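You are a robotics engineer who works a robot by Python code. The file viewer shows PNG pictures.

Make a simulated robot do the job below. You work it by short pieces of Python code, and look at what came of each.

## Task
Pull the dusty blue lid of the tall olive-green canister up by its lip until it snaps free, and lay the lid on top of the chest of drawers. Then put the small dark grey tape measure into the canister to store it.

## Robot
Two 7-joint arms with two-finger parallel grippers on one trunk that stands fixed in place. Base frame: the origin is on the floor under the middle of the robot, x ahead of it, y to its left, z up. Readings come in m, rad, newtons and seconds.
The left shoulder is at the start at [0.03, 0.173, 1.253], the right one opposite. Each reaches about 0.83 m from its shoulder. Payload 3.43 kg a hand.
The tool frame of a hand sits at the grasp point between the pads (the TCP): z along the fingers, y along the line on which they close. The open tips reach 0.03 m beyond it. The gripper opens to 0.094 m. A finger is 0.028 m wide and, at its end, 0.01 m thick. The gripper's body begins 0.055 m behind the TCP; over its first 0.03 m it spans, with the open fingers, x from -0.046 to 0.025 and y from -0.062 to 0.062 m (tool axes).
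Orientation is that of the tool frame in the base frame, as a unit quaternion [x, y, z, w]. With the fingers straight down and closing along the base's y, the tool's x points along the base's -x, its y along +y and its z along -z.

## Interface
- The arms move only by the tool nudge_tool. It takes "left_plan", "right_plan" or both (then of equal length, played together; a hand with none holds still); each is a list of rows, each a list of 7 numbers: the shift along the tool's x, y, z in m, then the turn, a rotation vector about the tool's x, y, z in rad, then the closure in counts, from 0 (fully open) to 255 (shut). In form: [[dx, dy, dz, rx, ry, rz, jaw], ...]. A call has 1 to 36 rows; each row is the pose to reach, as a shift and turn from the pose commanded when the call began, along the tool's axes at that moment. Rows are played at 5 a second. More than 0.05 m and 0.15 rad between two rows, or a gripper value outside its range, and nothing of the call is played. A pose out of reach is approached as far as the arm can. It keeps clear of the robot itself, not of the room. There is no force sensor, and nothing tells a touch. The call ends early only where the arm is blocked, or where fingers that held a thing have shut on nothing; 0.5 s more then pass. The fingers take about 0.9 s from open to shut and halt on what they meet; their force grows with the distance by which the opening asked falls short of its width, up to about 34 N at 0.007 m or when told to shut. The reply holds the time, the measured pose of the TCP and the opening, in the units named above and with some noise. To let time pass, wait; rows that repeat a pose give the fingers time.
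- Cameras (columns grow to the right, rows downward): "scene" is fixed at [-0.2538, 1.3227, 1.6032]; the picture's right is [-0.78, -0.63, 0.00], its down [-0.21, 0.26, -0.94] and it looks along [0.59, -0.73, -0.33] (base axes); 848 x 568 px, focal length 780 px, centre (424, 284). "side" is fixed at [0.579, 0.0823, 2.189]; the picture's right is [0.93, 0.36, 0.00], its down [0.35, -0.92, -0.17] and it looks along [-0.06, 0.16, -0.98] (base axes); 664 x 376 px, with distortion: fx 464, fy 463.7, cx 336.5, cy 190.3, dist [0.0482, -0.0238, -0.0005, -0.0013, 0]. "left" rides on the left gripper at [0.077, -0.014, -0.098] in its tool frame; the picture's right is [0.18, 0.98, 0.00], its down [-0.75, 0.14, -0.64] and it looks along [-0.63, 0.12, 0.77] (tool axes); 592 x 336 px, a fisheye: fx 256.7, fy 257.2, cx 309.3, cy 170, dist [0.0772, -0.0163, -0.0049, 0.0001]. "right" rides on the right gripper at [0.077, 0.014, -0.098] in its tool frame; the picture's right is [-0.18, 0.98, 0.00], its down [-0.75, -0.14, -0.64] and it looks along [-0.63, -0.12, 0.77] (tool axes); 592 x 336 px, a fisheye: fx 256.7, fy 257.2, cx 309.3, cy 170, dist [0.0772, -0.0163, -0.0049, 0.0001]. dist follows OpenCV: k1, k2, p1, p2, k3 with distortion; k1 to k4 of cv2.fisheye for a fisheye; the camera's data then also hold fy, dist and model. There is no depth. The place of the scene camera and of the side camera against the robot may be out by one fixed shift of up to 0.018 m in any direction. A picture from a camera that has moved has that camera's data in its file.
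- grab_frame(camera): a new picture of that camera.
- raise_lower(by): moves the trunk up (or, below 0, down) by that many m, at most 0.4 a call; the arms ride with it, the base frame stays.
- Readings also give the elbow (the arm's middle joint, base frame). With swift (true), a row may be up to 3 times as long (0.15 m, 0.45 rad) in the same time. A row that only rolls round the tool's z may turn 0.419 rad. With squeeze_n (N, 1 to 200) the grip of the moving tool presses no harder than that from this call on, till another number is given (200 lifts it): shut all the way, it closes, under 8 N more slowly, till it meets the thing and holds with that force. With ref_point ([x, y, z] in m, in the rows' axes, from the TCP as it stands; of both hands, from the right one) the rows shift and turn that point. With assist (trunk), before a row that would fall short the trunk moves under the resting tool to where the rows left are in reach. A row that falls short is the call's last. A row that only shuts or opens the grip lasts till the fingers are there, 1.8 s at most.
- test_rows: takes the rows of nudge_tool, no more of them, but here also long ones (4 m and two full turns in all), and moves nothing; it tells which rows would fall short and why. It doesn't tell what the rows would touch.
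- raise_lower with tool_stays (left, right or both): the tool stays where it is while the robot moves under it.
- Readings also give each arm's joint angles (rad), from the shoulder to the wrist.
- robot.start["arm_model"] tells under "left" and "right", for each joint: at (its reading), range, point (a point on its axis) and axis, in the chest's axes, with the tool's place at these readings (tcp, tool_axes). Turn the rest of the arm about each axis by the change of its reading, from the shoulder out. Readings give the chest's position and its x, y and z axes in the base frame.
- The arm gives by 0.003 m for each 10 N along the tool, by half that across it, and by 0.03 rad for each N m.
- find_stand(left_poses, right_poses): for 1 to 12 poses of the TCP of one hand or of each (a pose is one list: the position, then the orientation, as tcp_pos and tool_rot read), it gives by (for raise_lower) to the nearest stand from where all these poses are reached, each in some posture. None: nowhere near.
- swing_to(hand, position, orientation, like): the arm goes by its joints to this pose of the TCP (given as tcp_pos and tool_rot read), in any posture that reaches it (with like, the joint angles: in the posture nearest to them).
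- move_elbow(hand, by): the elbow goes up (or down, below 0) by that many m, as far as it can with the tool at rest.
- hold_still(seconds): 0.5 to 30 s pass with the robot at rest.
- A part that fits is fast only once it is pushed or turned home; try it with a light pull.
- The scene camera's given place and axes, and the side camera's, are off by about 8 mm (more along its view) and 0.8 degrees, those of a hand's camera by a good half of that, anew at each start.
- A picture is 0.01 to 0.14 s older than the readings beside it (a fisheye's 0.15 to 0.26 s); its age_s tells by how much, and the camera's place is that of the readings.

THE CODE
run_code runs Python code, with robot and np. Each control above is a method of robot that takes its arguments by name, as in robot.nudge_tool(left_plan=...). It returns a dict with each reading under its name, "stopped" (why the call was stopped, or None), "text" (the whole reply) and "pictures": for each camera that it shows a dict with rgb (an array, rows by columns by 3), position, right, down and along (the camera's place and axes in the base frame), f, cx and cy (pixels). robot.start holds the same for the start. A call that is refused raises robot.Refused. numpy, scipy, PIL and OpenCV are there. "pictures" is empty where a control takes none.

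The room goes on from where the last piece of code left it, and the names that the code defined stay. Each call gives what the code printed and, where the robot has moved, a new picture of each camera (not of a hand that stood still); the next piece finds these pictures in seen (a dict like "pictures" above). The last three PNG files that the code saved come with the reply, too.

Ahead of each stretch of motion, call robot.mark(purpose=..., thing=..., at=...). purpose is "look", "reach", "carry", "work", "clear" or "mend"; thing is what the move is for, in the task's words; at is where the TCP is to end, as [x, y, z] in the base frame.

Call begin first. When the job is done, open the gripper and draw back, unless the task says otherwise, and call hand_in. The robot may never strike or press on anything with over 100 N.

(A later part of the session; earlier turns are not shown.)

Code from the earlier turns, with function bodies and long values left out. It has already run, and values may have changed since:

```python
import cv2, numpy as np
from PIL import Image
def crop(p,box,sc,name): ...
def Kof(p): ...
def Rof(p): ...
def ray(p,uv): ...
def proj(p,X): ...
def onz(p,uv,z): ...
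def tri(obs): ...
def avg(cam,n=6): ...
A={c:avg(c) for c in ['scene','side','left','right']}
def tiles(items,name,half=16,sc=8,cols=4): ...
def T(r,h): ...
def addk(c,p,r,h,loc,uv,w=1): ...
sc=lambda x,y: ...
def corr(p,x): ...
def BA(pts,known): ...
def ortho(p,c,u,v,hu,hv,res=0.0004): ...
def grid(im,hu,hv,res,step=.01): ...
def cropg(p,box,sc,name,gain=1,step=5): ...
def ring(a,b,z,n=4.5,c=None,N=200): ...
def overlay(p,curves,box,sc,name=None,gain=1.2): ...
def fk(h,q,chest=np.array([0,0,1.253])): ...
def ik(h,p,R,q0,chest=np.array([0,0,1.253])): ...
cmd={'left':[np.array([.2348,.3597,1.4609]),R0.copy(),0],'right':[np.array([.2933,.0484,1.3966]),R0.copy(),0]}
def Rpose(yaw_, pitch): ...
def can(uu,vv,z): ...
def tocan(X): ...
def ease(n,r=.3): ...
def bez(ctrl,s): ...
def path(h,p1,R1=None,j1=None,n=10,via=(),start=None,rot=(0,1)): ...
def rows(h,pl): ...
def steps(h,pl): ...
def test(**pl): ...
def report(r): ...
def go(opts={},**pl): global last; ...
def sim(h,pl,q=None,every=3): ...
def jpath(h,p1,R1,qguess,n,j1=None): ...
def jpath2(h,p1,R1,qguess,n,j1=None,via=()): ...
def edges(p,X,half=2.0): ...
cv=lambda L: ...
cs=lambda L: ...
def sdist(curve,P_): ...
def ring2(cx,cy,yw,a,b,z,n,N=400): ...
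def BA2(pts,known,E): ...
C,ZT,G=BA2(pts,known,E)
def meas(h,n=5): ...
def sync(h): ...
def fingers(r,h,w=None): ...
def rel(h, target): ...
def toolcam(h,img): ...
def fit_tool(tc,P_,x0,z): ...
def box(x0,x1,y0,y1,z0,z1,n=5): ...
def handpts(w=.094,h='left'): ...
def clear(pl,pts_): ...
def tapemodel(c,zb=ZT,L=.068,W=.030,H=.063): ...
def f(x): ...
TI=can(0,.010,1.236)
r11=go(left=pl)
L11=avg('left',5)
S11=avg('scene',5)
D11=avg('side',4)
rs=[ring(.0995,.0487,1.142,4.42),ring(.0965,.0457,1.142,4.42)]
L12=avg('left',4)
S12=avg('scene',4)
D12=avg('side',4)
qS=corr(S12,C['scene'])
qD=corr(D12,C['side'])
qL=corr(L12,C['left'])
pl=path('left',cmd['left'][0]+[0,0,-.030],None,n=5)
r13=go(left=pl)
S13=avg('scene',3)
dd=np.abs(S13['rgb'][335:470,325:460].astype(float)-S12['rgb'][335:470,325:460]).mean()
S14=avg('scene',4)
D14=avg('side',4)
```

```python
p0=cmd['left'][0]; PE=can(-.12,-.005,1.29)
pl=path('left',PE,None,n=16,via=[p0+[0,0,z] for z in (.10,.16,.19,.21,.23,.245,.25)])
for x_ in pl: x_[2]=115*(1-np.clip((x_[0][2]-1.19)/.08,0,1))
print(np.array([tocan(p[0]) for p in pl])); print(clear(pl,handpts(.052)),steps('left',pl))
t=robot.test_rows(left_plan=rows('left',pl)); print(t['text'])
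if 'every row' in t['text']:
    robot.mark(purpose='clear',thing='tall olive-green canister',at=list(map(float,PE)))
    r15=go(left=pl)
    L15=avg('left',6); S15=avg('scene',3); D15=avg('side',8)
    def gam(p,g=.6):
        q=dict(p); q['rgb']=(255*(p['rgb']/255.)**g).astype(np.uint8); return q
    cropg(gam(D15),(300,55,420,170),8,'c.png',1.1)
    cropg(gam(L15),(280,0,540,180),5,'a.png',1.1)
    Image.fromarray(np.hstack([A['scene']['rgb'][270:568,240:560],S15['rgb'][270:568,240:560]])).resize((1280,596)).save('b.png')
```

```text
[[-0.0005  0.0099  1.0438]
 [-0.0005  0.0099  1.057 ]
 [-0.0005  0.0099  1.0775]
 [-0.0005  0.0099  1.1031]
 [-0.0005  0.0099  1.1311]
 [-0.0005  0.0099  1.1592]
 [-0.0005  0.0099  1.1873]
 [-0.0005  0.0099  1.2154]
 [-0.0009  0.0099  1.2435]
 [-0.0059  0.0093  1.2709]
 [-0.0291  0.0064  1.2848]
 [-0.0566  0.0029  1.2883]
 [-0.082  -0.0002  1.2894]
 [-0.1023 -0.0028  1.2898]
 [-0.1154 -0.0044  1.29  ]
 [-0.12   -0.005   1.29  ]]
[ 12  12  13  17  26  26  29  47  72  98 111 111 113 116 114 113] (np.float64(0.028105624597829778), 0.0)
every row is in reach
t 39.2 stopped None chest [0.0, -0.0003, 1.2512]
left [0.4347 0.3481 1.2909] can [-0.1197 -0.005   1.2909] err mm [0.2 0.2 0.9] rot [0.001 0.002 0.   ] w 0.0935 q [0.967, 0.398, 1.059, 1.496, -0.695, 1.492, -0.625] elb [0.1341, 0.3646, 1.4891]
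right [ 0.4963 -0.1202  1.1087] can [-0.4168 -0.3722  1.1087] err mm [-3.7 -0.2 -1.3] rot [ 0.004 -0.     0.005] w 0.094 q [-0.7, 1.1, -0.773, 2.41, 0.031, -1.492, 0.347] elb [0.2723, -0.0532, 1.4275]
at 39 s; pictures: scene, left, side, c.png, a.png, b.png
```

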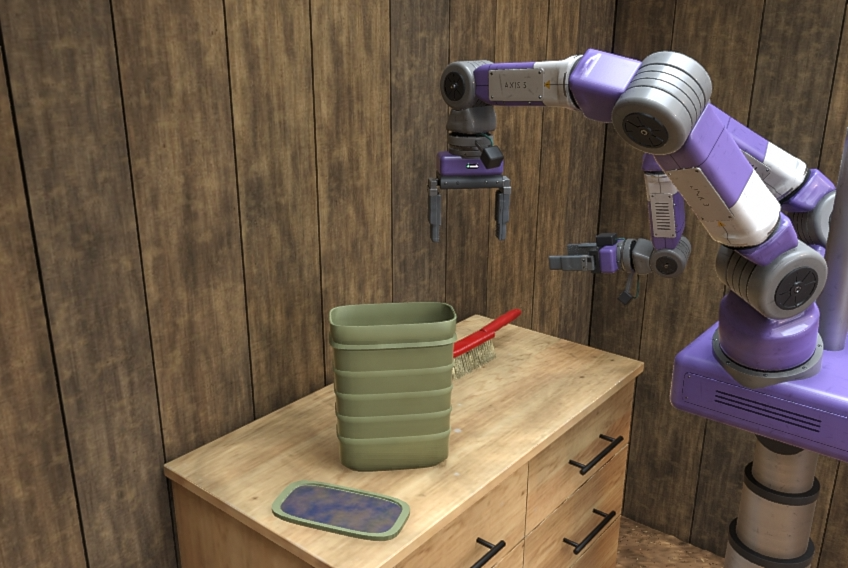

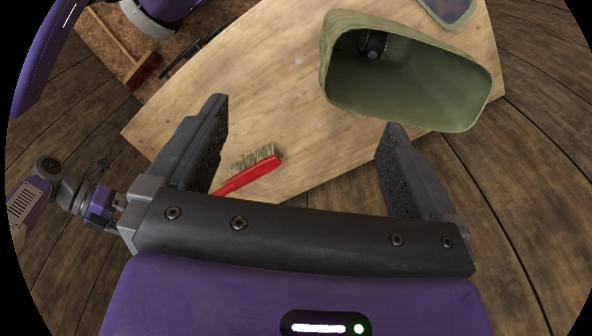

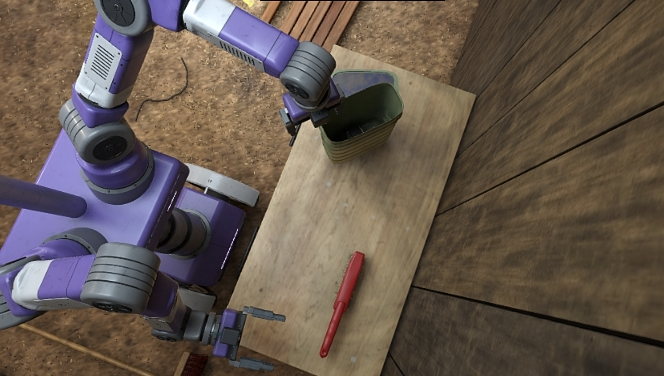

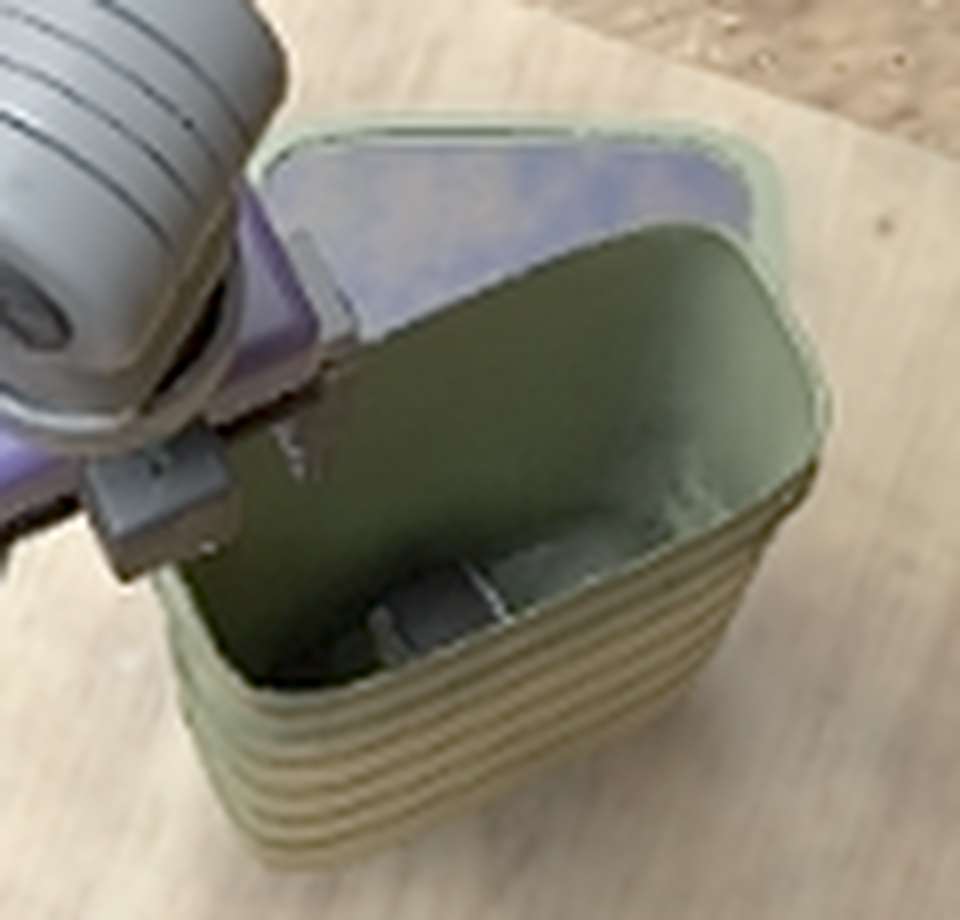

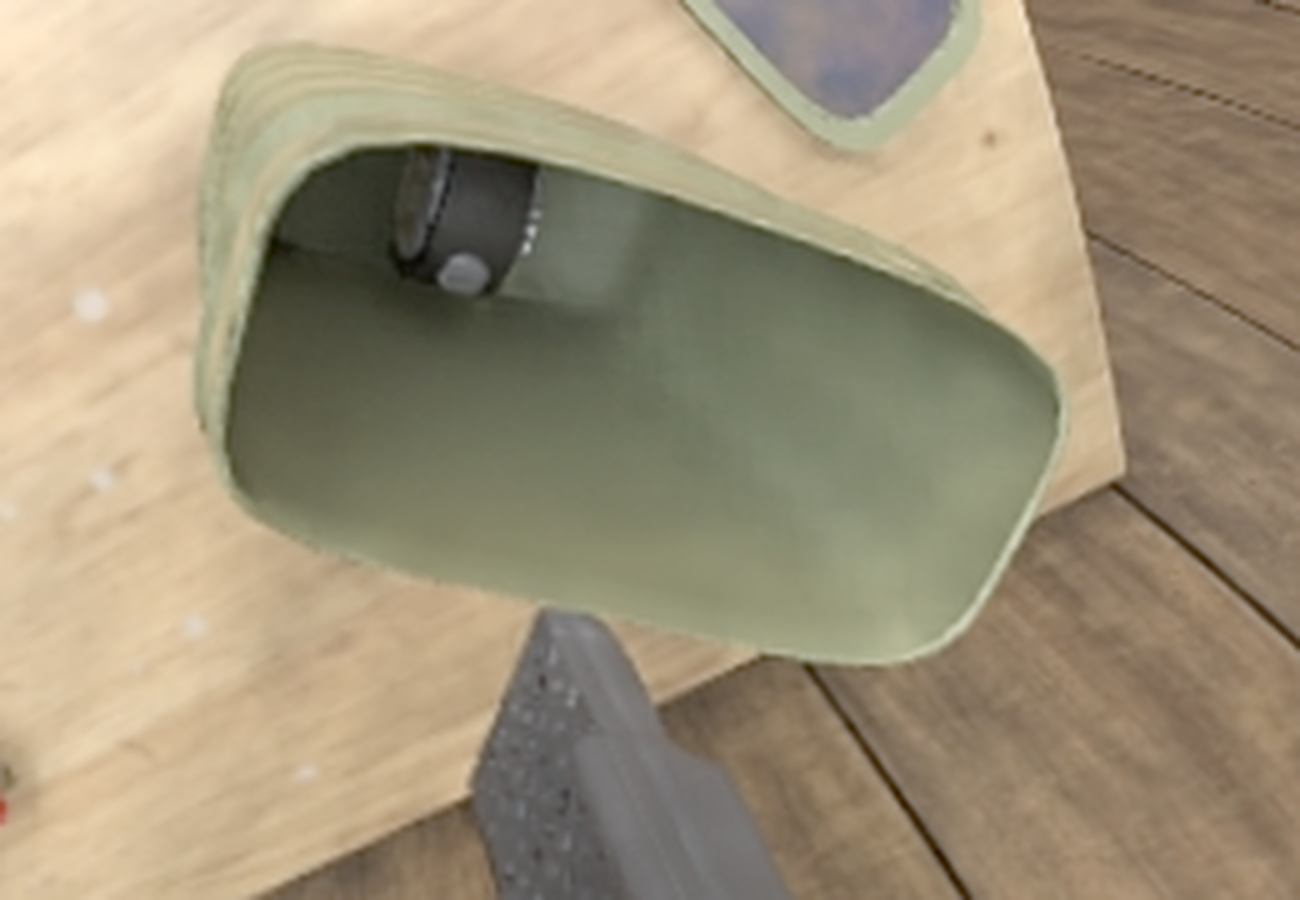

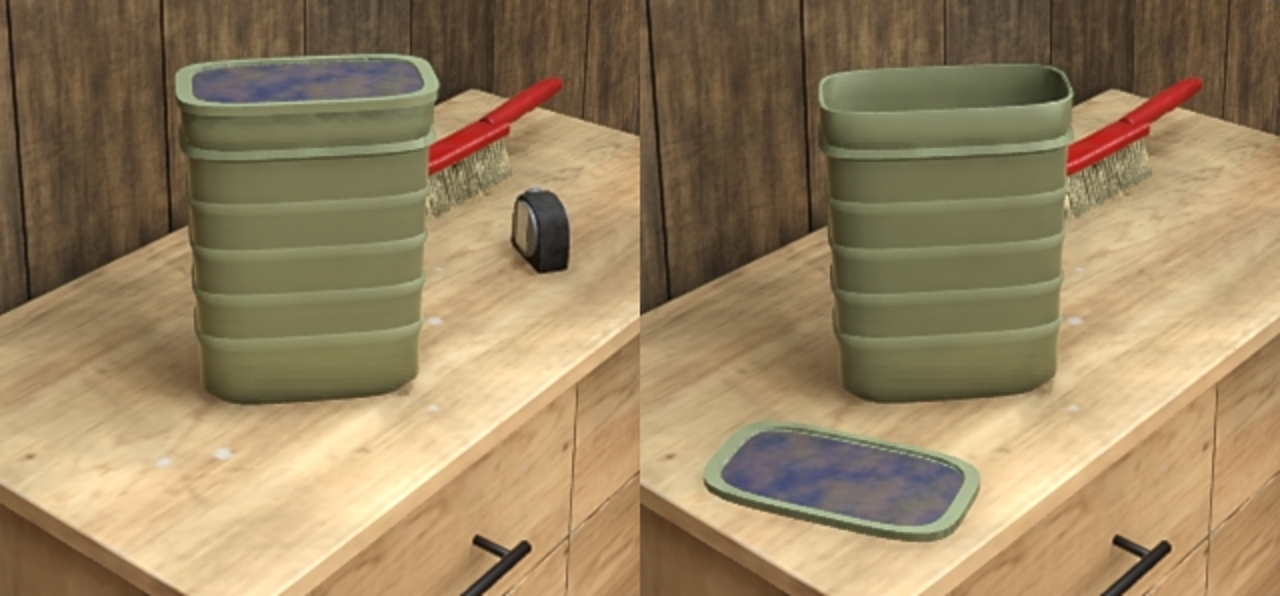

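Request:
hand_in()

```text
Handed in.
```

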